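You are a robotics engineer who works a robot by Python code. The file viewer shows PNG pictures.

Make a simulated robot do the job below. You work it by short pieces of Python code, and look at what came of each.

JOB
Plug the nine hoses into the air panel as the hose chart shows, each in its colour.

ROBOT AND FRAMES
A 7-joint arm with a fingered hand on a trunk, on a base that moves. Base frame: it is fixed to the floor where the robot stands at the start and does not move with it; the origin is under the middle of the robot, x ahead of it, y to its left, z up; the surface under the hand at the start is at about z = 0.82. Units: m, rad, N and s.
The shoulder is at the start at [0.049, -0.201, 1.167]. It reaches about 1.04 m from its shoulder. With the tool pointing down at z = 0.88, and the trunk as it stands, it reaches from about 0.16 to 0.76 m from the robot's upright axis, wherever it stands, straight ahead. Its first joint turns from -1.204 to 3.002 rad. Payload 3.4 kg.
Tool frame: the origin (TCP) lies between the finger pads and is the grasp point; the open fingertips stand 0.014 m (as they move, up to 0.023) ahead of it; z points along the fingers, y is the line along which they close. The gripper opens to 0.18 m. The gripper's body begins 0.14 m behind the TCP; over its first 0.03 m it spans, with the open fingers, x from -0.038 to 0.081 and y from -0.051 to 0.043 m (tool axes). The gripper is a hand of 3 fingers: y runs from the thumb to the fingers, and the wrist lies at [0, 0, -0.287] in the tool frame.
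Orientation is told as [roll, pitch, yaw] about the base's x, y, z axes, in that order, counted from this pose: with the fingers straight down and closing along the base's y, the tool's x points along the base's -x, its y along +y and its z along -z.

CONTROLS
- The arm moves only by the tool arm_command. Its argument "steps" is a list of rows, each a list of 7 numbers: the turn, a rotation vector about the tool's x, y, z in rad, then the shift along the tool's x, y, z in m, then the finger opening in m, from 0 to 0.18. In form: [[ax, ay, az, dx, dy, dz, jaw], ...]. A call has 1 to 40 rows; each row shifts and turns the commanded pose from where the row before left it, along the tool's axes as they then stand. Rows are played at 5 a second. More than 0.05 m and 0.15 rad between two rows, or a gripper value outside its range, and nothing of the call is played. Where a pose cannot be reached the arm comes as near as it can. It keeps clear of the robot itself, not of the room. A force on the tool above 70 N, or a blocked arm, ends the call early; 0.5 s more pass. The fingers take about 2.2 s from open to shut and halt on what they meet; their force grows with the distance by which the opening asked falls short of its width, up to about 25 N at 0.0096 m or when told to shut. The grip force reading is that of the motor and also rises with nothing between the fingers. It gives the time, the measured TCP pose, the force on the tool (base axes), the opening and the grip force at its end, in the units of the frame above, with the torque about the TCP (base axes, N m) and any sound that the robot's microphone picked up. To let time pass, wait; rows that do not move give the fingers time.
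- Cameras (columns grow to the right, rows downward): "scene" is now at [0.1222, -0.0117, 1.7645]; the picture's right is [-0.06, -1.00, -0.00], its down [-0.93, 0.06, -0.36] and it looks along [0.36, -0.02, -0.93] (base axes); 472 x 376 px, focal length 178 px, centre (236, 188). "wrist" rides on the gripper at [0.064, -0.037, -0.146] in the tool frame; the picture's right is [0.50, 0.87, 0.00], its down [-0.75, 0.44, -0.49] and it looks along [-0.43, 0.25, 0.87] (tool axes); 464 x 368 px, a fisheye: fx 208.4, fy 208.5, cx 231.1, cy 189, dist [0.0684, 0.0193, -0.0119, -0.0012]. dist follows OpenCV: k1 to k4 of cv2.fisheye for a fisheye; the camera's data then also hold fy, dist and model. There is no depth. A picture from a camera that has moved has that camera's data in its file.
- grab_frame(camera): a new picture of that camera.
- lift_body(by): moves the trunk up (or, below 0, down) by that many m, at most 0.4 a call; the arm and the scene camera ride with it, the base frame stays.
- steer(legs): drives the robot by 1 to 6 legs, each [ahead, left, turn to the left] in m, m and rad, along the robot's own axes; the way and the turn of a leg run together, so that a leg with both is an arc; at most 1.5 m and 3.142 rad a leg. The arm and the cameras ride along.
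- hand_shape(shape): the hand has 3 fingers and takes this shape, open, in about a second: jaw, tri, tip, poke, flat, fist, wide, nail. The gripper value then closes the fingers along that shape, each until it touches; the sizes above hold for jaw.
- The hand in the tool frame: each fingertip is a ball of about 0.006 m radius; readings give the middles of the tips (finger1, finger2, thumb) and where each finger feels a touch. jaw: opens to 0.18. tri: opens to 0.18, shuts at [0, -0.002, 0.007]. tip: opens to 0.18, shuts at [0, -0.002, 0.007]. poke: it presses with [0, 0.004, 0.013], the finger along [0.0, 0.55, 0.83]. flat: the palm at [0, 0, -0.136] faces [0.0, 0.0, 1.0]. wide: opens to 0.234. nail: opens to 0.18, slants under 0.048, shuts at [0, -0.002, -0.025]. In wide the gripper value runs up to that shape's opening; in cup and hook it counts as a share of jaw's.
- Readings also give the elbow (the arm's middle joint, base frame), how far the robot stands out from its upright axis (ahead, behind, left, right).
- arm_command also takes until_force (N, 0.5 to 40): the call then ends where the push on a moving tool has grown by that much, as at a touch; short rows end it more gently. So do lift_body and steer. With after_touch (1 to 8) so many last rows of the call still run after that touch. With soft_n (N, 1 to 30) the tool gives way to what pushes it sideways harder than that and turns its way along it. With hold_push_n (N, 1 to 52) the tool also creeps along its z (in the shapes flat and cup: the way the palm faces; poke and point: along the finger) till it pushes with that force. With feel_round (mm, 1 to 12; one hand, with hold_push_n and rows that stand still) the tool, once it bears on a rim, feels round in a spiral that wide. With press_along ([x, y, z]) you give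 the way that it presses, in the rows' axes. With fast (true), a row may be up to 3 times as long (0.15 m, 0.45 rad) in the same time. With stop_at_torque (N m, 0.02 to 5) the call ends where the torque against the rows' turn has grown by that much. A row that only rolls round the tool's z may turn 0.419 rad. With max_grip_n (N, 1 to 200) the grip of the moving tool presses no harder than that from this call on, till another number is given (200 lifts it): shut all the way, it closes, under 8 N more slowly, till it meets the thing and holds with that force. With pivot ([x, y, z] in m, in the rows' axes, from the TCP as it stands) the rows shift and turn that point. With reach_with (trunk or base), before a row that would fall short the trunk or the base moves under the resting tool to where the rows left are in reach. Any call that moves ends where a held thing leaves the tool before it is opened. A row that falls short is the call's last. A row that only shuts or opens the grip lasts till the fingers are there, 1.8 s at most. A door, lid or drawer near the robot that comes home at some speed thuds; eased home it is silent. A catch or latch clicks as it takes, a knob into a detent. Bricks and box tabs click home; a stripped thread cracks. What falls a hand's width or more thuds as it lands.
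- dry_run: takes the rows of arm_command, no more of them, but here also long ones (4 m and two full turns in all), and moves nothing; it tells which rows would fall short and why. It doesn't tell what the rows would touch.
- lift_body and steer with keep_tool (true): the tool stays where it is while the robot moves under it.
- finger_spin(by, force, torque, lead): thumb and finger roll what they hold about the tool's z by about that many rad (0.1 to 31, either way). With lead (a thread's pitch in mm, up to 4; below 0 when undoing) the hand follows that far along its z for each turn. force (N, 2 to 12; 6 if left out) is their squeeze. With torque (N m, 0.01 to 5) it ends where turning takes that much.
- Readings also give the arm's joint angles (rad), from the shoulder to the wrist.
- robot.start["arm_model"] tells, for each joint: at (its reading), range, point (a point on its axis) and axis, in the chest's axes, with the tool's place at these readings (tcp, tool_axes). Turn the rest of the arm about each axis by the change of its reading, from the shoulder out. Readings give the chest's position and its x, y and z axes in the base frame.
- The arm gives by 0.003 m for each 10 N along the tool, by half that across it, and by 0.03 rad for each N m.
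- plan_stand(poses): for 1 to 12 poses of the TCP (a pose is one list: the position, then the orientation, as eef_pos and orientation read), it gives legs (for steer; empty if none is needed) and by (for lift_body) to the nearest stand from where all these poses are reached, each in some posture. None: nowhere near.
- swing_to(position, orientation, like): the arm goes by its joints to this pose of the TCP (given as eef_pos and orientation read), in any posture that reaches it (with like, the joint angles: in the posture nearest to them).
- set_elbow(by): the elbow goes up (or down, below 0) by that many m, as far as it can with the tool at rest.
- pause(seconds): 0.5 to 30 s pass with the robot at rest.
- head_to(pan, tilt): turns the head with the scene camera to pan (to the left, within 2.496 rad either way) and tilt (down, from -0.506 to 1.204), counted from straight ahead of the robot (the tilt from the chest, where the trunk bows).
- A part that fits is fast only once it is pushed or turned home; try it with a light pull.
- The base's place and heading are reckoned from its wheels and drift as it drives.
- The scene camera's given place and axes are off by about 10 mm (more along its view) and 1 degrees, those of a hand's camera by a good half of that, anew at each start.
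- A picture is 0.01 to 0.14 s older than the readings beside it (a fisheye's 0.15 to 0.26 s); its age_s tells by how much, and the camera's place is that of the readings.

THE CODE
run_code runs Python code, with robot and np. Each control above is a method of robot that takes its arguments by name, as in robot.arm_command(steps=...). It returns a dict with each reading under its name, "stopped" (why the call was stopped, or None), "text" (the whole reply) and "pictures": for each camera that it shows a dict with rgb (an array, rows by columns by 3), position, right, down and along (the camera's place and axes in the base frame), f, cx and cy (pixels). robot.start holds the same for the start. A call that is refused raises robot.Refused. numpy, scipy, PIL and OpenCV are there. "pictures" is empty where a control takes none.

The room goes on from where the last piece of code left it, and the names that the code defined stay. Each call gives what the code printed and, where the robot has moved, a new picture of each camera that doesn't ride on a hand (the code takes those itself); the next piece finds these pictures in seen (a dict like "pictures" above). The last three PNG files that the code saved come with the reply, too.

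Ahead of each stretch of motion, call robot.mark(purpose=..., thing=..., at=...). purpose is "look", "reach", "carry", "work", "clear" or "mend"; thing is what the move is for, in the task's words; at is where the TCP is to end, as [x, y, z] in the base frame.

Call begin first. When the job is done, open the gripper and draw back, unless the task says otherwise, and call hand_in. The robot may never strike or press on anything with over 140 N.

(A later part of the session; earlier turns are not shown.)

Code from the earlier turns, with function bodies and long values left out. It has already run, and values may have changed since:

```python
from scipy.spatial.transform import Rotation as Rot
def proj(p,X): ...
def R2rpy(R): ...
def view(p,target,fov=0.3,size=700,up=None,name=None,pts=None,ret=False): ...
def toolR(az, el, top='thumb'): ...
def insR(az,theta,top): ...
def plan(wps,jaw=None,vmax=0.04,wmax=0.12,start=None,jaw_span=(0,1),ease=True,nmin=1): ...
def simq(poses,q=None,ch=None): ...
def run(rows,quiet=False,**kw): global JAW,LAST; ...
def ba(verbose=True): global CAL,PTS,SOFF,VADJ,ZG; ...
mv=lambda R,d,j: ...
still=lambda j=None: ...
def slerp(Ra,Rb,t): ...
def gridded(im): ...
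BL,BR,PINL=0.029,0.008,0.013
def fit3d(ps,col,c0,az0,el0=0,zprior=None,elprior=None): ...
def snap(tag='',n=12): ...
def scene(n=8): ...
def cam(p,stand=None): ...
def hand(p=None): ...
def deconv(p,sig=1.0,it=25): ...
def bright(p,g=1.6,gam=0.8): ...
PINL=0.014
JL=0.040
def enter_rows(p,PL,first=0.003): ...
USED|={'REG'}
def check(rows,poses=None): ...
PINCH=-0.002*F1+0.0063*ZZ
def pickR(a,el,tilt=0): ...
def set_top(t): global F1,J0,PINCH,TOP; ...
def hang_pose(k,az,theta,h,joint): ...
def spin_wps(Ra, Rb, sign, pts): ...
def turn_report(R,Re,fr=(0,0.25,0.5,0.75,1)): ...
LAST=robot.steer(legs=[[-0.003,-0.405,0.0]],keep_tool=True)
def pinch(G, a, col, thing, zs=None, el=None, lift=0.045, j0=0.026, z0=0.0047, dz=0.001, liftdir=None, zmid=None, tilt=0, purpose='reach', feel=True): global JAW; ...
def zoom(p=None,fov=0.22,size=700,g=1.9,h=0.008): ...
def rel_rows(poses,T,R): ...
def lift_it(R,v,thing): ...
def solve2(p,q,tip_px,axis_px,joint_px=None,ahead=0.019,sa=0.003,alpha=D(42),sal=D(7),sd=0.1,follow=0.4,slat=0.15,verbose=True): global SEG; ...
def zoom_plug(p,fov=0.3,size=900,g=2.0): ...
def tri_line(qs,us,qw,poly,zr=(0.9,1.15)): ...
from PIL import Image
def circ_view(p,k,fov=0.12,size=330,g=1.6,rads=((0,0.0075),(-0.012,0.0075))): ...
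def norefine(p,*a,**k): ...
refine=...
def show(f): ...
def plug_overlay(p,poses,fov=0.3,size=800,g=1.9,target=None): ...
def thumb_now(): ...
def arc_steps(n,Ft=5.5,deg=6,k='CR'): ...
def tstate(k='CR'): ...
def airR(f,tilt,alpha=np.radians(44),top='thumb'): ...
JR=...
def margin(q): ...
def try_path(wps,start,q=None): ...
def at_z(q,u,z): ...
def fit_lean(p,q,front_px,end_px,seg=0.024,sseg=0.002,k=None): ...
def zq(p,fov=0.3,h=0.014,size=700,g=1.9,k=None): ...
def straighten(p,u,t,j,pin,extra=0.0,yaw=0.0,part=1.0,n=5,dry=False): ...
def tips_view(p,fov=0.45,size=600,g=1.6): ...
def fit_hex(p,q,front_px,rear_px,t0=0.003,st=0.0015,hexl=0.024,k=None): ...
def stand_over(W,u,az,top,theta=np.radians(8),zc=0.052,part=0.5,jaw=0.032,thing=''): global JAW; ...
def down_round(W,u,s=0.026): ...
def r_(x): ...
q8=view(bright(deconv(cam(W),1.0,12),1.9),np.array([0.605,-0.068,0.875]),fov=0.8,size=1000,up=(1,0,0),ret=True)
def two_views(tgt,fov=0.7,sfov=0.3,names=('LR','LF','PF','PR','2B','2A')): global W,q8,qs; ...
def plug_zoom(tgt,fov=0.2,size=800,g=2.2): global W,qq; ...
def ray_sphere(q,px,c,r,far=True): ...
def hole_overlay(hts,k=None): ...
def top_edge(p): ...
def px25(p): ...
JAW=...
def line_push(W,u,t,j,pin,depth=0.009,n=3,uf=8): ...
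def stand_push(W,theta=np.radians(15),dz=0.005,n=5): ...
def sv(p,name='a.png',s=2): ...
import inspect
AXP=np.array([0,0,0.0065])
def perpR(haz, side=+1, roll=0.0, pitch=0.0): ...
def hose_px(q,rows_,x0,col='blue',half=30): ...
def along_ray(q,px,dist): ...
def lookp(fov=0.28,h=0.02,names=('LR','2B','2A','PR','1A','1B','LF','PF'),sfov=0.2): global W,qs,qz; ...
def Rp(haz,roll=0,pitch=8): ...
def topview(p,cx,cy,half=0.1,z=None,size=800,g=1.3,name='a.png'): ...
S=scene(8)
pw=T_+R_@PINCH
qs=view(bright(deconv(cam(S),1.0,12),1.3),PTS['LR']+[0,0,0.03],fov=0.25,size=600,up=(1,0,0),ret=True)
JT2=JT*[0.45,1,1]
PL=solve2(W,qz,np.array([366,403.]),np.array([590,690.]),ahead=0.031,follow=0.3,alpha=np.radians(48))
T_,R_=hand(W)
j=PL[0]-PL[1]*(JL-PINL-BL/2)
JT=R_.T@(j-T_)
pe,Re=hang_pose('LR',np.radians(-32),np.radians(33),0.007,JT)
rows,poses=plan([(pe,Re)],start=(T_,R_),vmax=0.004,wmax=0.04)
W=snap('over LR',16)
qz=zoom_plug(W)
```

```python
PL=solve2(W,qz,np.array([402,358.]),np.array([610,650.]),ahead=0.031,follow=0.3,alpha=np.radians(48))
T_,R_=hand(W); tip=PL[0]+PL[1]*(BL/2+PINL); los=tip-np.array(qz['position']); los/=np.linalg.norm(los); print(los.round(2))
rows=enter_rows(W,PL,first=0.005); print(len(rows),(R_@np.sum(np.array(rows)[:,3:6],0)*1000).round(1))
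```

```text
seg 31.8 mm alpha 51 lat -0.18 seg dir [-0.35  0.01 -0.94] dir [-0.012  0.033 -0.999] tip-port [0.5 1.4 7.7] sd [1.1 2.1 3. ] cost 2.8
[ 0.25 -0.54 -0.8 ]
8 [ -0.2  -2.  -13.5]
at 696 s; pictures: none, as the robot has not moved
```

```python
run(rows+[still()]*2,quiet=True); print(LAST['stopped'],LAST.get('mean force'),LAST['gripper_width'],LAST['grasp_force'])
W=snap('LR in',16); refine(W,['PR','2B','2A'])
q5=zoom(W,fov=0.3,size=800,h=0.016)
T_,R_=hand(W); print('pinch-port',((T_+R_@PINCH-PTS['LR'])*1000).round(1))
```

```text
None [-0.15, -0.17, -0.44] 0.0134 25.0
ports ['2B'] adj [ 0.3 -0.4  0.  -0.3 -0.2  0.1] rms px 0.03
hole px [327. 300.] per mm x,y,z [[11.2, -3.1], [-1.0, -10.0], [4.3, 5.9]]
pinch-port [12.1 -2.1 64.2]
at 698 s; pictures: scene, z.png
```

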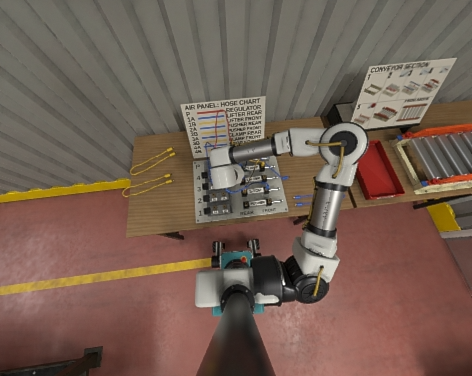

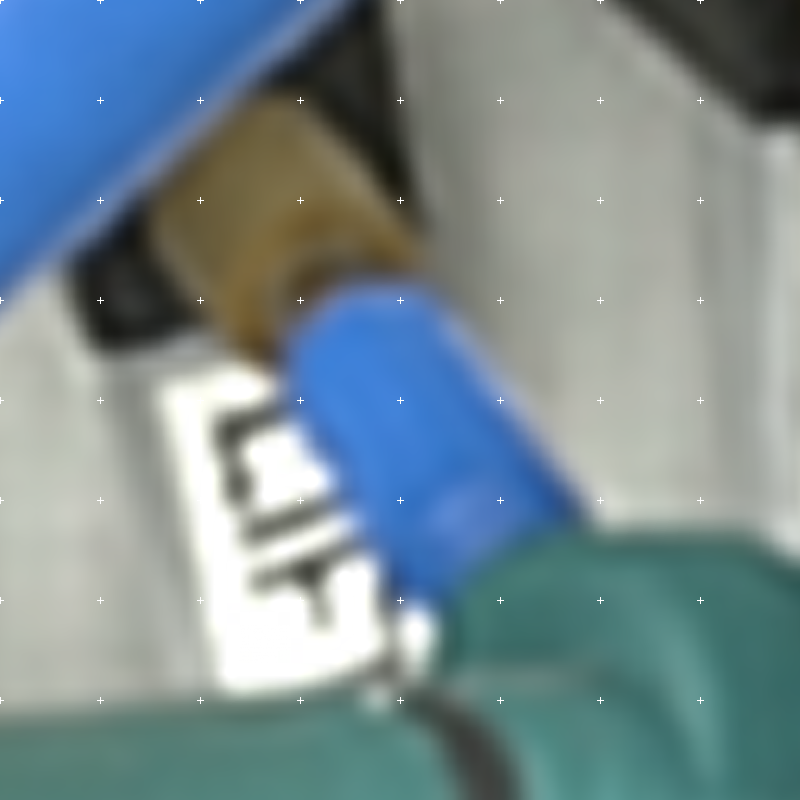

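```python
run([mv(R_,[0.0002,0,-0.002],JAW),mv(R_,[0.0005,0,-0.002],JAW),mv(R_,[0.001,0,-0.002],JAW),mv(R_,[0.001,0,-0.0015],JAW)]+[still()]*2,quiet=True,until_force=4.5); print(LAST['stopped'],LAST.get('mean force'),LAST['contact_force'],LAST['gripper_width'],LAST['grasp_force'],LAST.get('heard'))
W=snap('LR in',16); refine(W,['PR','2B','2A'])
q5=zoom(W,fov=0.3,size=800,h=0.016)
T_,R_=hand(W); print('pinch-port',((T_+R_@PINCH-PTS['LR'])*1000).round(1))
sv(bright(cam(W),1.2),'a.png')
```

```text
None [-0.32, 0.0, 1.36] [-0.4, 0.4, 0.9] 0.0132 25.4 None
ports ['PR', '2B'] adj [ 0.2  0.3 -0.1  0.3 -0.2  0. ] rms px 0.01
hole px [324. 293.] per mm x,y,z [[11.5, -3.3], [-1.0, -10.2], [4.5, 6.3]]
pinch-port [13.9 -1.9 55.8]
at 700 s; pictures: scene, z.png, a.png
```

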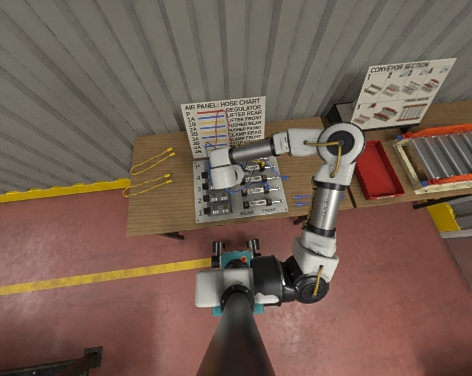

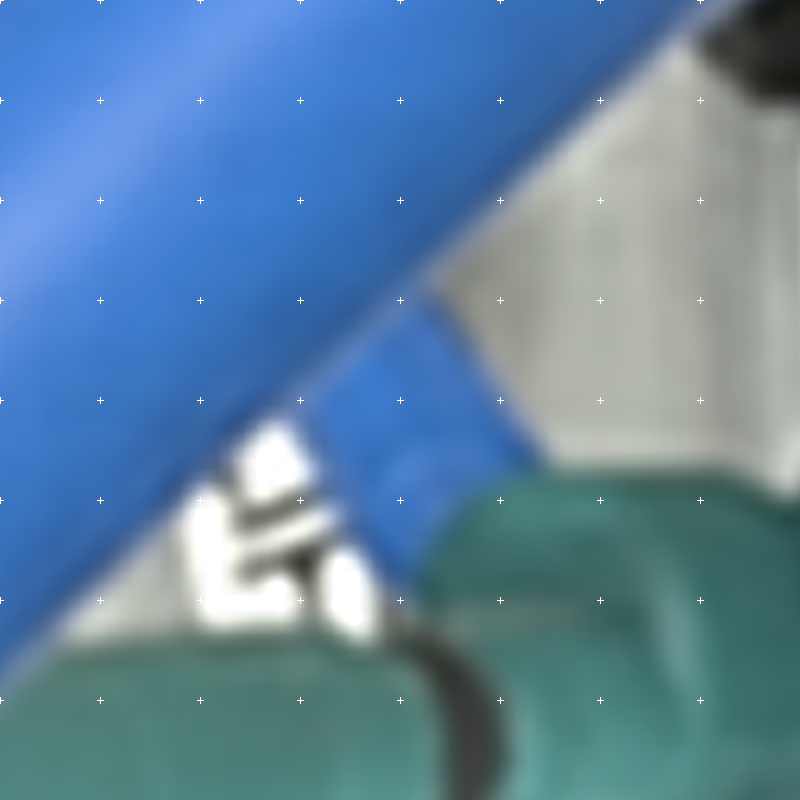

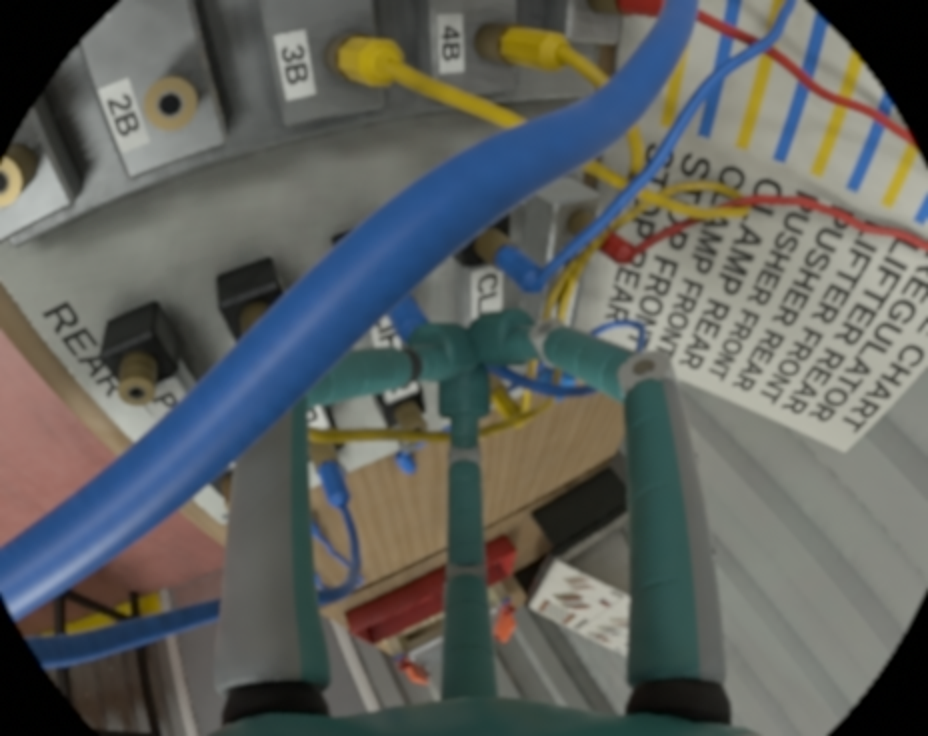

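```python
def slide_grip(W,k,az,top='thumb',hc=0.020,wmax=0.042,end=(0,0),th_end=3,dry=False):
    T,R=hand(W); P=PTS[k]; c0=T+R@AXP-P
    Rv=insR(az,np.radians(th_end),top)
    ang=np.linalg.norm(Rot.from_matrix(R.T@Rv).as_rotvec())
    fr=np.array([0.2,0.46,0.73,0.93,1,1]); fx=[0.22,0.72,1.02,1.0,1,1]; fz=[0,0.13,0.44,0.78,0.96,1]
    ws=[0.022,0.038,wmax,wmax-0.002,0.03,0.014]
    poses=[]
    for f,x,z in zip(fr,fx,fz):
        Rn=slerp(R,Rv,f); c=np.array([c0[0]+(end[0]-c0[0])*x,c0[1]+(end[1]-c0[1])*x,c0[2]+(hc-c0[2])*z])
        poses.append((P+c-Rn@AXP,Rn))
    rows=rel_rows(poses,T,R)
    for r,w in zip(rows,ws): r[6]=float(w)
    big=max(np.linalg.norm(r[:3]) for r in rows)>0.149
    print('turn %.0f'%np.degrees(ang),'fast' if big else '')
    if not check(rows) or dry: return rows,poses
    robot.mark(purpose='work',thing='hose plug into '+k,at=[float(v) for v in poses[-1][0]-[0,0,0.005]])
    run(rows+[still(0.005)],quiet=True,**({'fast':True} if big else {}))
    print(LAST['stopped'],LAST['contact_force'],LAST['gripper_width'],LAST['grasp_force'],LAST['fingertips'],LAST.get('heard'))
    if LAST.get('heard')=='snap': USED.add(k)
    return rows,poses
def press_home(k,R,n=6,uf=24):
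    run([mv(R,[0,0,-0.002],JAW)]*n+[still()]*2,quiet=True,until_force=uf)
    print(LAST['stopped'],LAST['contact_force'],LAST['gripper_width'],LAST['grasp_force'],'HEARD',LAST.get('heard'),LAST['eef_pos'])
    if LAST.get('heard')=='snap': USED.add(k)
rows,poses=slide_grip(W,'LR',np.radians(-29))
if LAST['stopped'] is None and 0.009<LAST['gripper_width']<0.019 and LAST['grasp_force']>10 and 'LR' not in USED:
    press_home('LR',poses[-1][1])
W=snap('LR gripped',12); refine(W,['PR','2B','2A'])
q5=zoom(W,fov=0.4,size=800,h=0.016)
T_,R_=hand(W); print('axis-port',((T_+R_@AXP-PTS['LR'])*1000).round(1), USED)
```

```text
turn 30 
6 every row is in reach
None [0.2, 0.6, 0.6] 0.0052 0.1 [[0.0059, 0.0027, 0.0062], [-0.0064, 0.0031, 0.0054], [-0.0004, -0.0081, 0.0072]] None
ports ['PR', '2B'] adj [-0.9 -0.1 -1.2 -0.   0.3 -1.7] rms px 0.25
hole px [391. 326.] per mm x,y,z [[10.1, 0.0], [0.2, -9.2], [0.5, 4.3]]
axis-port [ 0.  -0.4 18.1] {'3A', 'REG', '4A', 'SR', 'CR', 'P', '3B', 'CF', '4B', 'SF'}
at 702 s; pictures: scene, z.png
```

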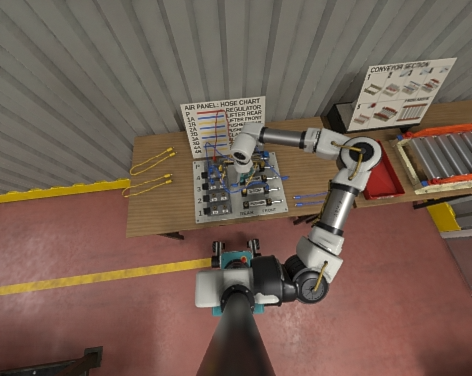

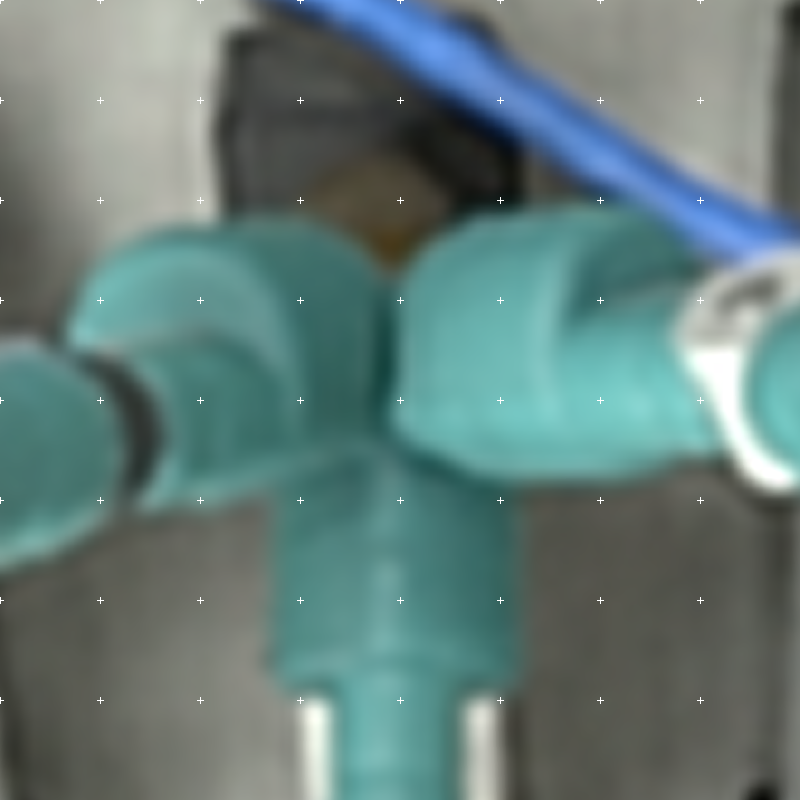

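```python
sv(bright(cam(W),1.2),'a.png')
two_views(PTS['LR']+np.array([0.0,0.0,0.0]),fov=1.1,sfov=0.5,names=('PR','2B','2A','1B','1A'))
```

```text
ports ['PR', '2B', '1B'] adj [-0.8 -0.2 -0.8  0.   0.4 -1.1] rms px 0.32
at 702 s; pictures: a.png, z.png, b.png
```

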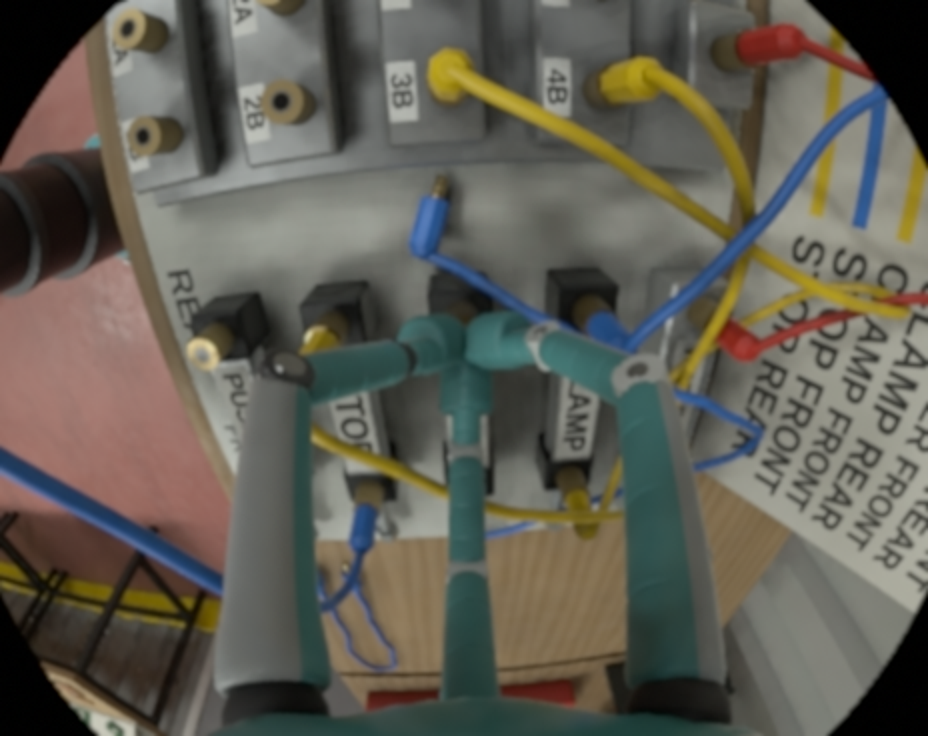

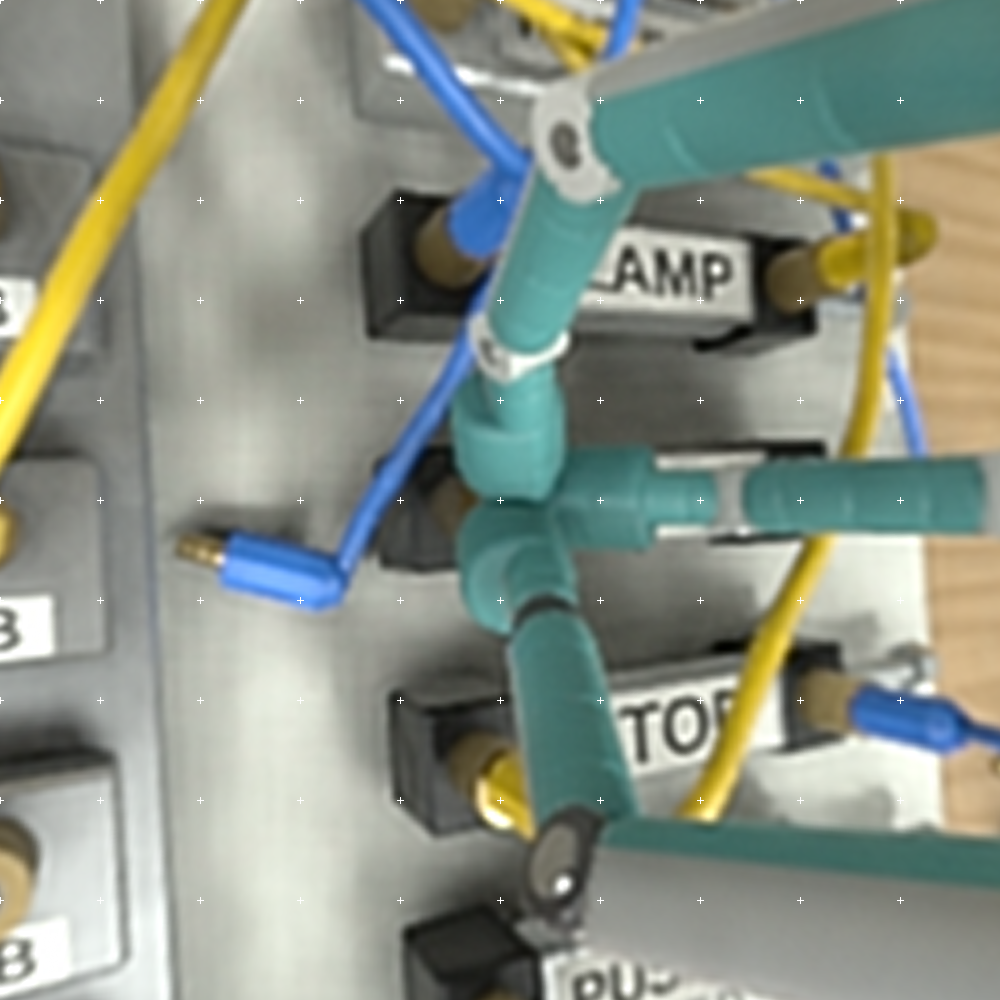

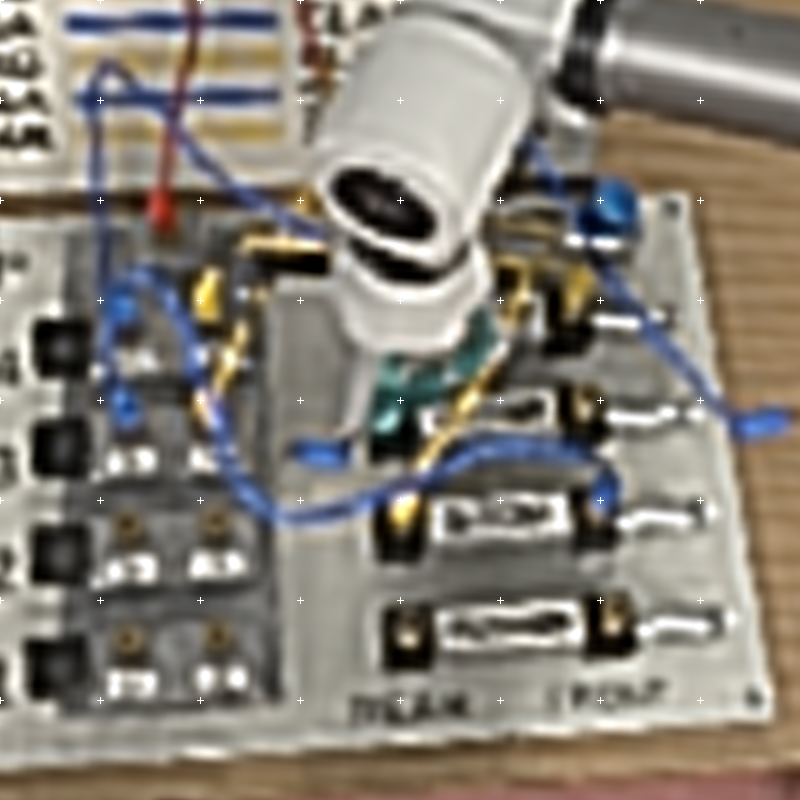

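```python
WL=W
tg=at_z(q8,np.array([270,570.]),0.843); print(tg)
Wz=snap('z',30); Wz['adj']=W['adj']
qz=view(bright(deconv(cam(Wz),1.0,12),1.7),tg+[0.005,-0.005,0],fov=0.42,size=900,up=(1,0,0),ret=True)
Image.fromarray(gridded(np.asarray(qz['rgb']).astype(np.uint8))).save('z.png')
print(np.round(qz['position'],4))
cf,cost=None,None
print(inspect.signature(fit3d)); show(fit3d)
```

```text
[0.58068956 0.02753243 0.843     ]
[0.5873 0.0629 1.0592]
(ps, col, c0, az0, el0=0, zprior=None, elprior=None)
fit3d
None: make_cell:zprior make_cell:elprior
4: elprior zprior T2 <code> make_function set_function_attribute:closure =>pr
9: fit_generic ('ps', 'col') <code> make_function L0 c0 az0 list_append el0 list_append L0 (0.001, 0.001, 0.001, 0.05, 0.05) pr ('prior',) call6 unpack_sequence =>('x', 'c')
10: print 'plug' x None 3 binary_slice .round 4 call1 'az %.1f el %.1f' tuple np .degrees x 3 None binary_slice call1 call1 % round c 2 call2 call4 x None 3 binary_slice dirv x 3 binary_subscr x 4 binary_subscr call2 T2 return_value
at 702 s; pictures: z.png
```

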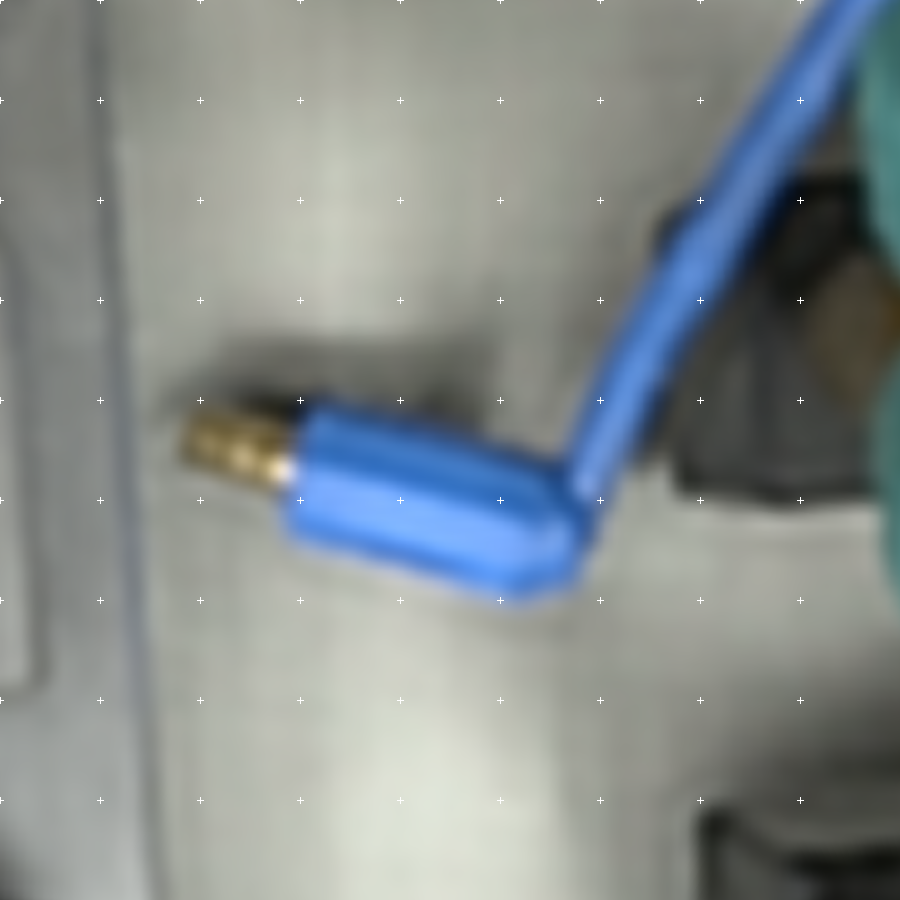

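```python
tip=at_z(qz,np.array([184,437.]),0.8295); print(tip.round(4))
for z in (0.834,0.84,0.846,0.852): 
    e=at_z(qz,np.array([588,543.]),z); f_=at_z(qz,np.array([298,472.]),0.8295+(z-0.8295)*14/43); print(z,e.round(4),round(np.linalg.norm(e-tip)*1000,1),round(np.linalg.norm(f_-tip)*1000,1))
for el0 in (-0.15,-0.5):
    try: fit3d([cam(Wz)],'b',tg,np.radians(77),el0)
    except Exception as ex: print(ex)
for px in [(585,490),(640,375),(700,262),(770,130),(850,5)]: print(px,[at_z(qz,np.array(px,float),z).round(4).tolist() for z in (0.84,0.855,0.87)])
for px in [(678,492),(660,222),(760,503),(765,178)]: print('block',px,at_z(qz,np.array(px,float),0.827).round(4),at_z(qz,np.array(px,float),0.866).round(4))
for px in [(125,400),(140,700)]: print('valve base',at_z(qz,np.array(px,float),0.827).round(4))
```

```text
[0.587  0.0493 0.8295]
0.834 [0.5754 0.0054 0.834 ] 45.6 12.9
0.84 [0.5757 0.007  0.84  ] 45.0 13.0
0.846 [0.576  0.0085 0.846 ] 45.3 13.5
0.852 [0.5763 0.01   0.852 ] 46.5 14.2
plug [0.5818 0.0313 0.8964] az 78.8 el 42.4 33.05
plug [0.5816 0.03   0.8834] az 78.4 el -5.8 41.2
(585, 490) [[0.5814, 0.0073, 0.84], [0.5818, 0.0111, 0.855], [0.5822, 0.0149, 0.87]]
(640, 375) [[0.5937, 0.0012, 0.84], [0.5933, 0.0054, 0.855], [0.5928, 0.0097, 0.87]]
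(700, 262) [[0.6059, -0.0055, 0.84], [0.6046, -0.0008, 0.855], [0.6034, 0.0039, 0.87]]
(770, 130) [[0.6204, -0.0134, 0.84], [0.6181, -0.0081, 0.855], [0.6158, -0.0029, 0.87]]
(850, 5) [[0.6342, -0.0225, 0.84], [0.631, -0.0167, 0.855], [0.6278, -0.0108, 0.87]]
block (678, 492) [ 0.5807 -0.0069  0.827 ] [0.5818 0.0048 0.866 ]
block (660, 222) [ 0.6115 -0.0048  0.827 ] [0.6074 0.0066 0.866 ]
block (760, 503) [ 0.5794 -0.0167  0.827 ] [ 0.5807 -0.0034  0.866 ]
block (765, 178) [ 0.6168 -0.0173  0.827 ] [ 0.6118 -0.0038  0.866 ]
valve base [0.5911 0.0555 0.827 ]
valve base [0.5584 0.0539 0.827 ]
at 702 s; pictures: none, as the robot has not moved
```

```python
for us in [(785,425),(760,423),(738,420),(700,375),(650,320),(600,265),(545,170)]:
    print(us,[at_z(qs,np.array(us,float),z).round(3).tolist() for z in (0.83,0.85,0.88)])
polyB=[(925,470),(915,420),(900,375),(890,345)]
for us in [(715,392),(700,375),(680,352)]:
    print(us,tri_line(qs,np.array(us,float),q8,polyB,zr=(0.82,0.92)))
print(proj(qs,PTS['LF']),proj(qs,PTS['PF']),proj(qs,PTS['2B']),proj(qs,PTS['PR']))
T_,R_=hand(W)
Rg=perpR(np.radians(42),-1,0,np.radians(8))
pre=np.array([0.648,-0.212,0.90])
wps=[(T_+[0,0,0.05],R_),(np.array([0.605,-0.04,1.0]),slerp(R_,Rg,0.15)),(np.array([0.625,-0.13,1.01]),slerp(R_,Rg,0.55)),(np.array([0.645,-0.205,0.95]),slerp(R_,Rg,0.95)),(pre,Rg)]
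rows,poses=plan(wps,start=(T_,R_),vmax=0.03,wmax=0.12,jaw=0.034,jaw_span=(0.5,0.9))
print(len(rows),check(rows,poses),[round(r[6],3) for r in rows])
```

```text
(785, 425) [[0.611, -0.276, 0.83], [0.603, -0.269, 0.85], [0.59, -0.259, 0.88]]
(760, 423) [[0.612, -0.26, 0.83], [0.604, -0.253, 0.85], [0.591, -0.243, 0.88]]
(738, 420) [[0.614, -0.245, 0.83], [0.605, -0.239, 0.85], [0.593, -0.229, 0.88]]
(700, 375) [[0.645, -0.223, 0.83], [0.636, -0.217, 0.85], [0.622, -0.208, 0.88]]
(650, 320) [[0.685, -0.192, 0.83], [0.675, -0.186, 0.85], [0.659, -0.179, 0.88]]
(600, 265) [[0.725, -0.16, 0.83], [0.714, -0.155, 0.85], [0.698, -0.148, 0.88]]
(545, 170) [[0.798, -0.125, 0.83], [0.786, -0.121, 0.85], [0.767, -0.115, 0.88]]
(715, 392) (array([ 0.633, -0.231,  0.831]), np.float64(0.2))
(700, 375) (array([ 0.642, -0.221,  0.836]), np.float64(0.7))
(680, 352) (array([ 0.656, -0.207,  0.842]), np.float64(0.4))
[592.80024667 393.61407196] [620.13152361 606.80567255] [221.6533381  512.87380781] [415.37926717 616.31559281]
14 every row is in reach | model: end [ 1.78  1.06 -1.66  1.72 -1.51  1.43 -2.7 ] err 0.0000
14 True [0.005, 0.005, 0.005, 0.005, 0.005, 0.005, 0.005, 0.01, 0.015, 0.021, 0.026, 0.031, 0.034, 0.034]
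at 702 s; pictures: scene
```

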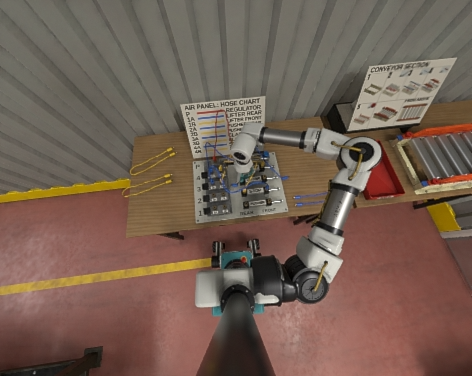

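```python
show(try_path); show(set_top); show(toolR); show(pickR); show(margin); show(simq)
Gp=np.array([0.634,-0.233,0.845])
for top in ('thumb','f1'):
    for el in (55,65):
        Rg=toolR(np.radians(222),np.radians(el),top)
        print(top,el); turn_report(R_,Rg) if False else None
        try: print(robot.plan_stand(poses=[[*map(float,Gp),*map(float,R2rpy(Rg))]])['text'][:200])
        except Exception as ex: print(ex)
```

```text
try_path
8: plan wps 0.03 0.04 0.12 start ('jaw', 'vmax', 'wmax', 'start') call5 unpack_sequence =>('rows', 'poses')
9: simq ('poses', 'q') ('q',) call2 =>qs_
10: qs_ -1 binary_subscr 0 binary_subscr max <code> make_function qs_ get_iter call0 call1 min <code> make_function qs_ get_iter call0 call1 T3 return_value
set_top
3: t =>TOP D 30 call1 D 270 call1 D 150 call1 ('f1', 'thumb', 'f2') build_const_key_map t binary_subscr =>a np .array np .cos a call1 np .sin a call1 0 L3 call1 =>F1 F1 0.0095 * L0 (0, 0, 0.0205) + =>J0 F1 -0.002 * L0 (0, 0, 0.0063) + =>PINCH return_const:None
toolR
38: np .array np .cos az call1 np .sin az call1 0 L3 call1 =>h np .cos el call1 h * np .array 0 0 np .sin el call1 unary_negative L3 call1 + =>z
39: np .sin el call1 h * np .array 0 0 np .cos el call1 L3 call1 + =>up
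40: up unary_negative =>y np .cross ('y', 'z') call2 =>x np .c_ ('x', 'y') z T3 binary_subscr =>R
41: R Rz 0 -2 np .pi * 3 / 2 np .pi * 3 / ('thumb', 'f1', 'f2') build_const_key_map top binary_subscr call1 @ return_value
pickR
1: Rot .from_rotvec dirv a call1 tilt * call1 .as_matrix call0 toolR ('a', 'el') TOP call3 @ return_value
margin
6: np .minimum q JR None None build_slice 0 T2 binary_subscr - JR None None build_slice 1 T2 binary_subscr q - call2 .min call0 return_value
simq
35: q pop_jump_if_not_none:to L1 np .array LAST 'joint angles' binary_subscr call1 jump_forward:to L2 q =>('q', 'ch') copy pop_jump_if_true:to L3 chest_of LAST call1 =>ch L0 =>out
36: poses get_iter for_iter:to L5 unpack_sequence =>('p', 'R')
37: ik ('p', 'R') ('ch', 'q') 16 call5 unpack_sequence =>('q', 'e') out .append ('q', 'e') T2 call1 jump_backward:to L4
36: end_for
38: out return_value
thumb 55
legs: []
by: -0.1
thumb 65
legs: []
by: 0.0
f1 55
legs: []
by: -0.1
f1 65
legs: []
by: 0.0
at 702 s; pictures: scene
```

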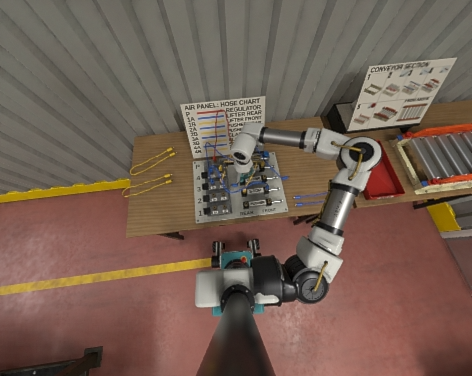

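```python
print(JR.round(2).tolist(), LAST['joint angles'])
def spin_path(R_,Rg,sign,pts):
    return spin_wps(R_,Rg,sign,pts)
show(spin_wps)
for top,azs in (('thumb',(222,210,200)),('f2',(222,))):
  for az in azs:
    for el in (58,65):
        Rg=toolR(np.radians(az),np.radians(el),top)
        wps=[(T_+[0,0,0.05],R_),(np.array([0.605,-0.04,1.0]),slerp(R_,Rg,0.15)),(np.array([0.625,-0.13,1.01]),slerp(R_,Rg,0.55)),(np.array([0.645,-0.205,0.95]),slerp(R_,Rg,0.95)),(Gp,Rg)]
        qq,e,m=try_path(wps,(T_,R_)); print(top,az,el,qq.round(2),round(e,4),round(m,2))
```

```text
[[-1.15, 2.97], [-0.4, 2.57], [-2.57, 2.57], [0.03, 2.51], [-2.86, 2.86], [-2.01, 2.01], [-3.0, 3.0]] [2.101, 0.532, -2.035, 1.791, -1.307, 1.281, -1.497]
spin_wps
31: Ra None None build_slice 2 T2 binary_subscr Rb None None build_slice 2 T2 binary_subscr =>('zb', 'za') np .cross ('za', 'zb') call2 =>ax np .arctan2 np .linalg .norm ax call1 ('za', 'zb') @ call2 =>('ang', 'ax') np .linalg .norm ax call1 1e-12 + / =>ax
32: Rot .from_rotvec ('ax', 'ang') * call1 .as_matrix call0 Ra @ .T Rb @ =>M np .arctan2 M (1, 0) binary_subscr M (0, 0) binary_subscr call2 =>roll
33: sign pop_jump_if_false:to L1 np .sign roll call1 sign compare_op:bool(!=) pop_jump_if_false:to L1 ('roll', 'sign') 2 * np .pi * += =>roll
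34: print 'roll' round roll 2 call2 call2
35: pts get_iter m swap L0 swap get_iter for_iter:to L3 =>m np .array m None 3 binary_slice float call2 Rot .from_rotvec ('ax', 'ang') * m 3 binary_subscr * call1 .as_matrix call0 Ra @ Rz ('roll', 'm') 3 binary_subscr * call1 @ T2 list_append jump_backward:to L2 end_for swap =>m return_value
None: swap
35: swap =>m reraise
thumb 222 58 [ 1.71  0.6  -1.83  1.21 -1.54  1.91 -3.  ] 0.0856 0.0
thumb 222 65 [ 1.71  0.69 -1.79  1.33 -1.54  1.82 -3.  ] 0.0764 0.0
thumb 210 58 [ 1.67  0.61 -1.79  1.13 -1.48  1.93 -3.  ] 0.0479 0.0
thumb 210 65 [ 1.7   0.7  -1.78  1.26 -1.48  1.83 -3.  ] 0.0339 0.0
thumb 200 58 [ 1.69  0.61 -1.85  1.07 -1.38  1.9  -3.  ] 0.016 0.0
thumb 200 65 [ 1.74  0.7  -1.88  1.22 -1.37  1.78 -3.  ] 0.0 0.0
f2 222 58 [ 1.83  0.56 -2.08  1.21 -1.37  1.78 -1.21] 0.0 0.13
f2 222 65 [ 1.84  0.66 -2.02  1.33 -1.4   1.71 -1.17] 0.0 0.2
at 702 s; pictures: none, as the robot has not moved
```

```python
set_top('f2')
Rg=toolR(np.radians(222),np.radians(62),'f2')
Gp=np.array([0.633,-0.236,0.845])
pre=Gp-Rg[:,2]*0.03+[0,0,0.018]
T_,R_=hand(W)
wps=[(T_+[0,0,0.05],R_),(np.array([0.605,-0.04,1.0]),slerp(R_,Rg,0.15)),(np.array([0.622,-0.14,1.005]),slerp(R_,Rg,0.55)),(np.array([0.638,-0.22,0.95]),slerp(R_,Rg,0.92)),(pre,Rg)]
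rows,poses=plan(wps,start=(T_,R_),vmax=0.03,wmax=0.12,jaw=0.036,jaw_span=(0.5,0.9))
print(len(rows),check(rows,poses))
robot.mark(purpose='mend',thing="blue hose: its free end at the plate's edge",at=[float(v) for v in pre])
run(rows+[still(0.036)]*2,quiet=True); print(LAST['stopped'],LAST['joint angles'],LAST.get('heard'))
W=snap('pre2',16); refine(W,['LF','PF','PR','LR'])
sv(bright(cam(W),1.2),'a.png')
topview(W,0.64,-0.22,0.07,z=0.832,name='z.png')
S=scene(12); Image.fromarray(view(bright(cam(S),1.1),np.array([0.62,-0.08,0.87]),fov=0.6,size=900,up=(1,0,0))).save('b.png')
```

```text
15 every row is in reach | model: end [ 1.91  0.59 -2.05  1.25 -1.34  1.8  -1.21] err 0.0000
15 True
None [2.053, 0.541, -2.269, 1.29, -1.192, 1.691, -1.227] None
ports ['LF', 'PR'] adj [ 0.4 -0.   0.8 -0.   0.2 -4.2] rms px 0.33
at 706 s; pictures: scene, a.png, z.png, b.png
```

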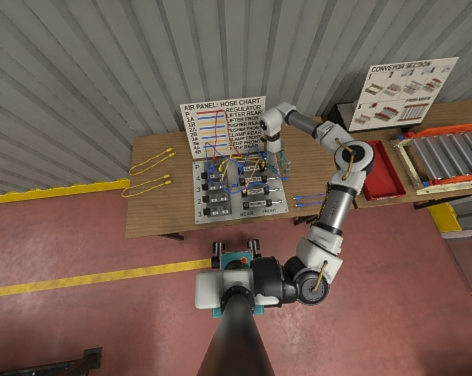

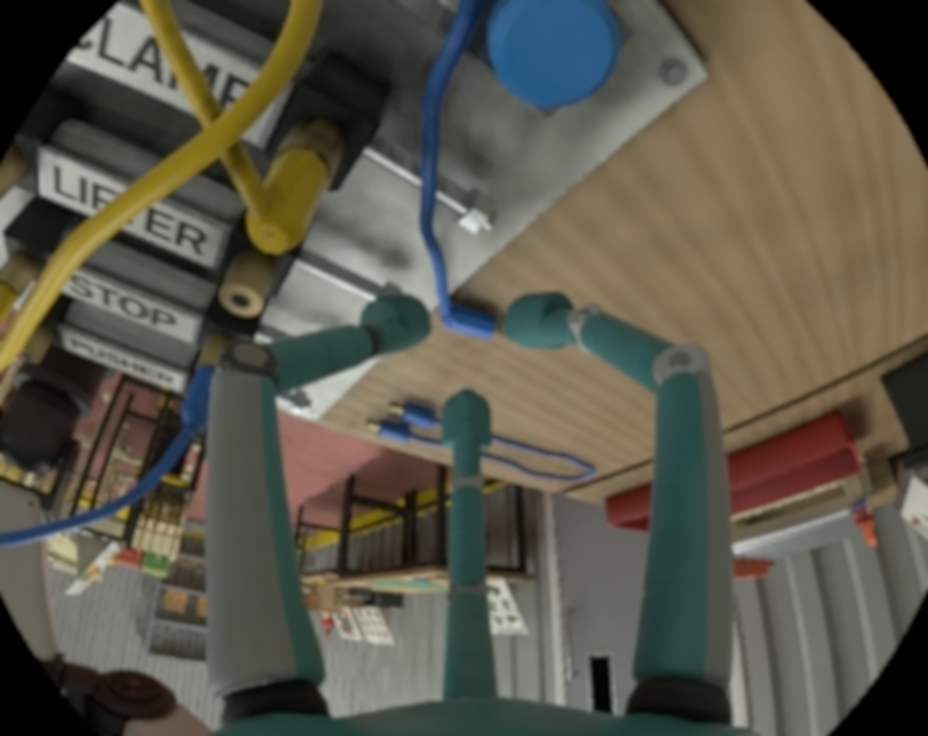

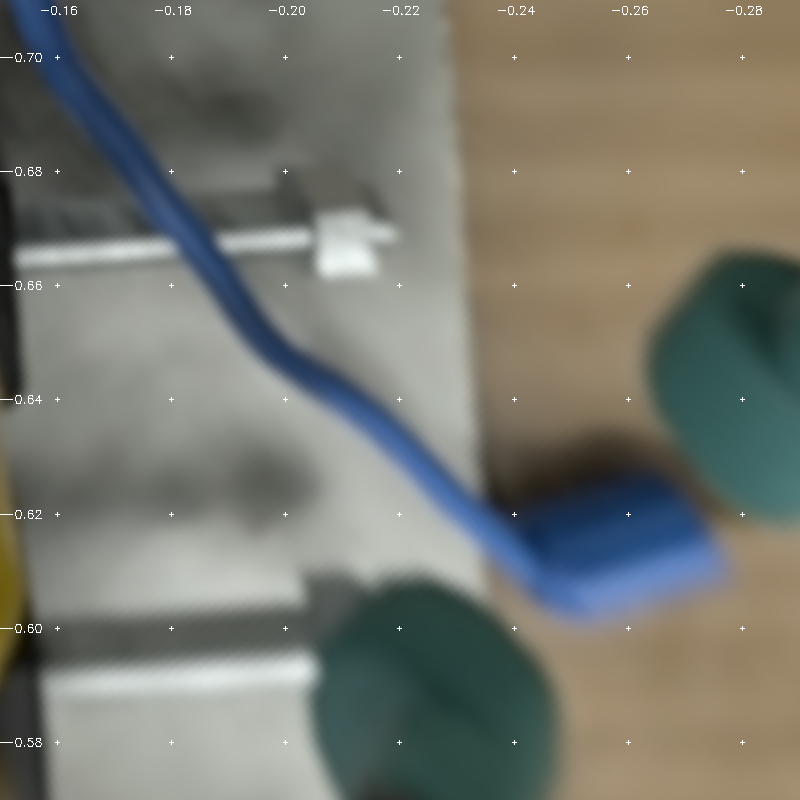

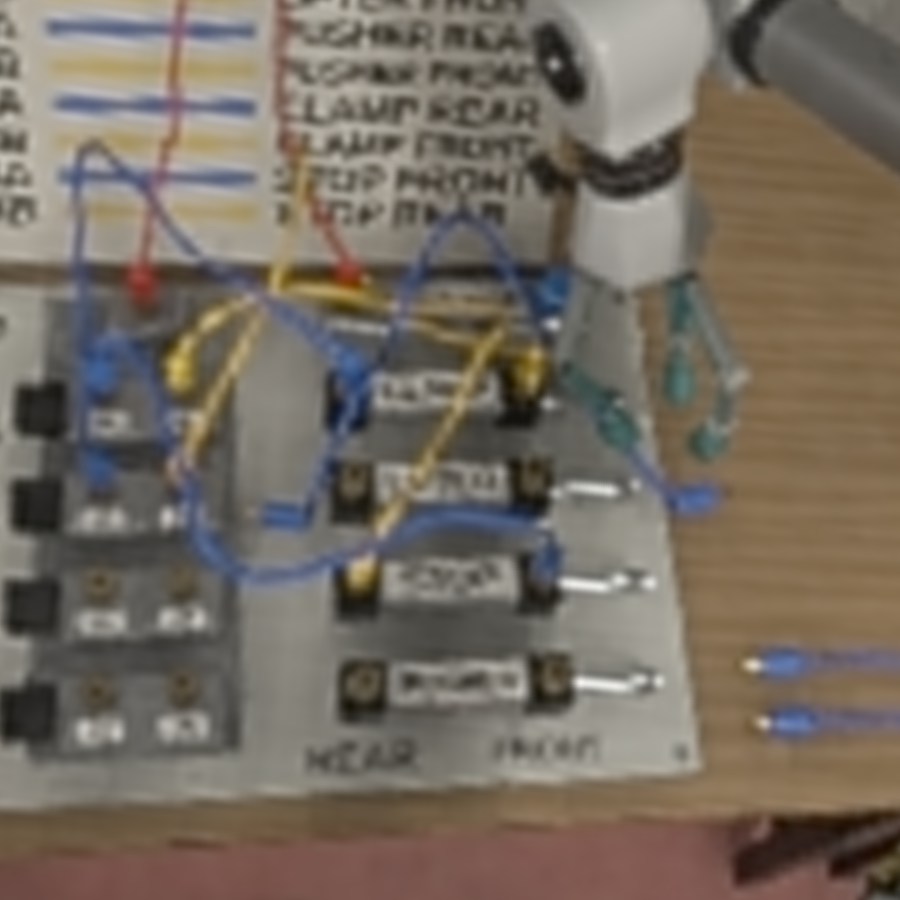

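```python
norefine(W); refine(W,['LF'])
qC=view(bright(deconv(cam(W),1.0,12),1.8),np.array([0.635,-0.225,0.835]),fov=0.7,size=900,ret=True)
Image.fromarray(gridded(np.asarray(qC['rgb']).astype(np.uint8))).save('z.png'); print(np.round(qC['position'],4))
qL=view(bright(deconv(cam(WL),1.0,12),1.8),np.array([0.635,-0.225,0.835]),fov=0.4,size=700,up=(1,0,0),ret=True)
Image.fromarray(gridded(np.asarray(qL['rgb']).astype(np.uint8))).save('b.png')
```

```text
ports ['LF'] adj [-0.2  0.3  0.3  0.1  0.3 -0.2] rms px 0.03
[ 0.7484 -0.1299  0.9907]
at 706 s; pictures: z.png, b.png
```

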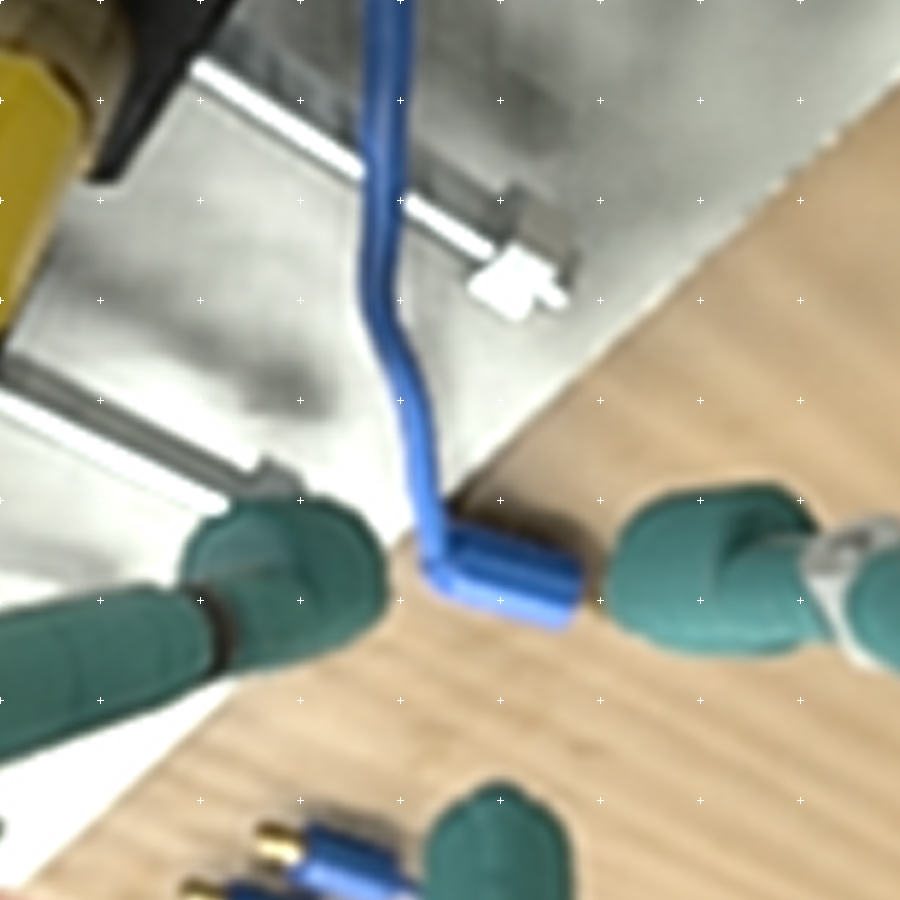

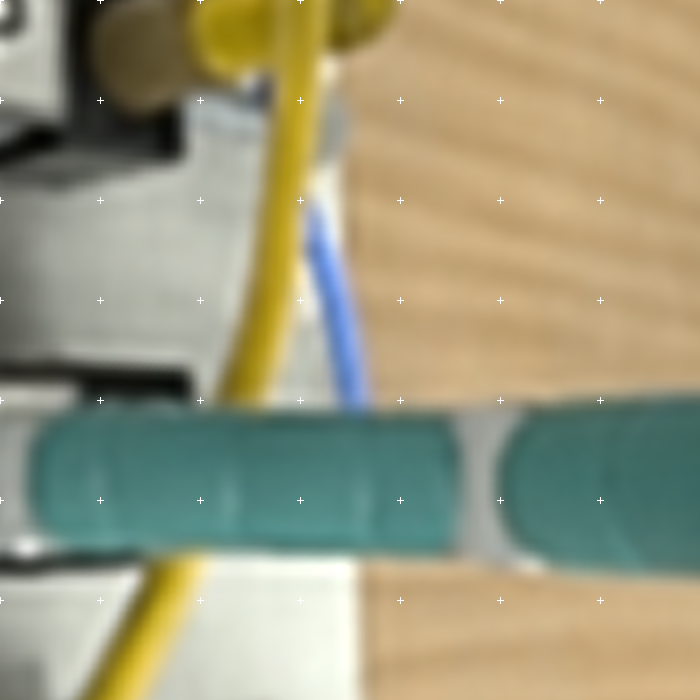

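```python
polyC=[(387,20),(386,150),(377,260),(378,310),(400,365),(417,410),(425,470),(432,530),(440,575)]
for us in [(355,400),(347,350),(337,300),(325,260),(313,220)]:
    print(us,tri_line(qL,np.array(us,float),qC,polyC,zr=(0.82,0.88)))
print('joint',at_z(qC,np.array([452,562.]),0.828).round(4),'front',at_z(qC,np.array([580,600.]),0.828).round(4))
print('nutL',at_z(qC,np.array([275,490.]),0.846).round(4),'nutC',at_z(qC,np.array([525,255.]),0.846).round(4),'edge',at_z(qC,np.array([450,500.]),0.827).round(4),at_z(qC,np.array([600,355.]),0.827).round(4))
for px in polyC[2:]: print(px,[at_z(qC,np.array(px,float),z).round(4).tolist() for z in (0.83,0.836)])
```

```text
(355, 400) (array([ 0.625, -0.228,  0.834]), np.float64(0.1))
(347, 350) (array([ 0.634, -0.22 ,  0.838]), np.float64(1.1))
(337, 300) (array([ 0.643, -0.211,  0.843]), np.float64(0.2))
(325, 260) (array([ 0.65 , -0.203,  0.846]), np.float64(0.2))
(313, 220) (array([ 0.656, -0.195,  0.849]), np.float64(0.5))
joint [ 0.6069 -0.2498  0.828 ] front [ 0.6157 -0.277   0.828 ]
nutL [ 0.6164 -0.2025  0.846 ] nutC [ 0.6786 -0.2013  0.846 ] edge [ 0.6193 -0.2385  0.827 ] [ 0.6631 -0.2342  0.827 ]
(377, 260) [[0.6547, -0.1925, 0.83], [0.6582, -0.1902, 0.836]]
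(378, 310) [[0.6472, -0.1987, 0.83], [0.651, -0.1962, 0.836]]
(400, 365) [[0.6406, -0.2088, 0.83], [0.6447, -0.2058, 0.836]]
(417, 410) [[0.6348, -0.2174, 0.83], [0.639, -0.2142, 0.836]]
(425, 470) [[0.6245, -0.228, 0.83], [0.6291, -0.2243, 0.836]]
(432, 530) [[0.6131, -0.2394, 0.83], [0.6181, -0.2353, 0.836]]
(440, 575) [[0.6041, -0.2491, 0.83], [0.6095, -0.2447, 0.836]]
at 706 s; pictures: none, as the robot has not moved
```

```python
G=np.array([0.6335,-0.2207,0.838]); a=np.radians(225)
ok=pinch(G,a,'b',"blue hose: its free end",el=np.radians(60),j0=0.025,zmid=0.8362,lift=0.05,feel=False,purpose='mend'); print(ok)
if not ok:
    W=snap('x',8); sv(bright(cam(W),1.2),'a.png')
```

```text
9 every row is in reach
None touch [-0.31, 0.19, 1.97] z 0.8461 0.847
None w 0.011 grip 10.8 F [-0.1, -0.2, 1.0] [[0.0064, 0.0032, 0.0062], [-0.0062, 0.0034, 0.0058], [-0.0002, -0.0103, 0.0057]] 710.2
None w 0.0106 grip 10.9 [[0.0064, 0.0032, 0.0062], [-0.0062, 0.0034, 0.0058], [-0.0002, -0.0103, 0.0057]] [1.998, 0.543, -2.185, 1.314, -1.265, 1.754, -1.21]
True
at 713 s; pictures: scene, a.png
```

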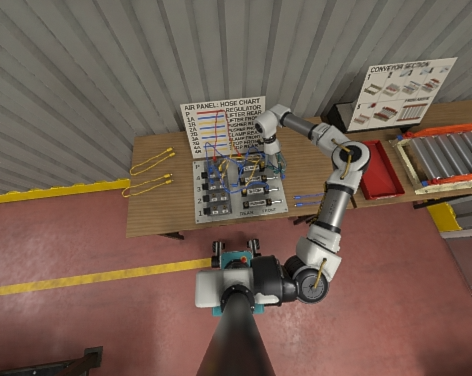

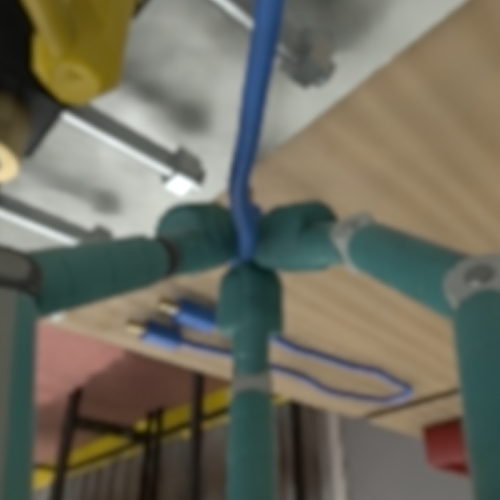

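```python
T_,R_=hand(W)
S=scene(16); qs=view(bright(deconv(cam(S),1.0,12),1.3),T_+[0,0,-0.02],fov=0.22,size=700,up=(1,0,0),ret=True)
Image.fromarray(gridded(np.asarray(qs['rgb']).astype(np.uint8))).save('b.png'); print(proj(qs,T_+R_@PINCH).round(), T_)
q=view(bright(deconv(cam(W),1.0,12),1.8),T_+R_@np.array([0,0,0.012]),fov=0.45,size=800,ret=True)
Image.fromarray(gridded(np.asarray(q['rgb']).astype(np.uint8))).save('z.png')
```

```text
[365. 336.] [ 0.64475042 -0.22678965  0.8911233 ]
at 713 s; pictures: b.png, z.png
```

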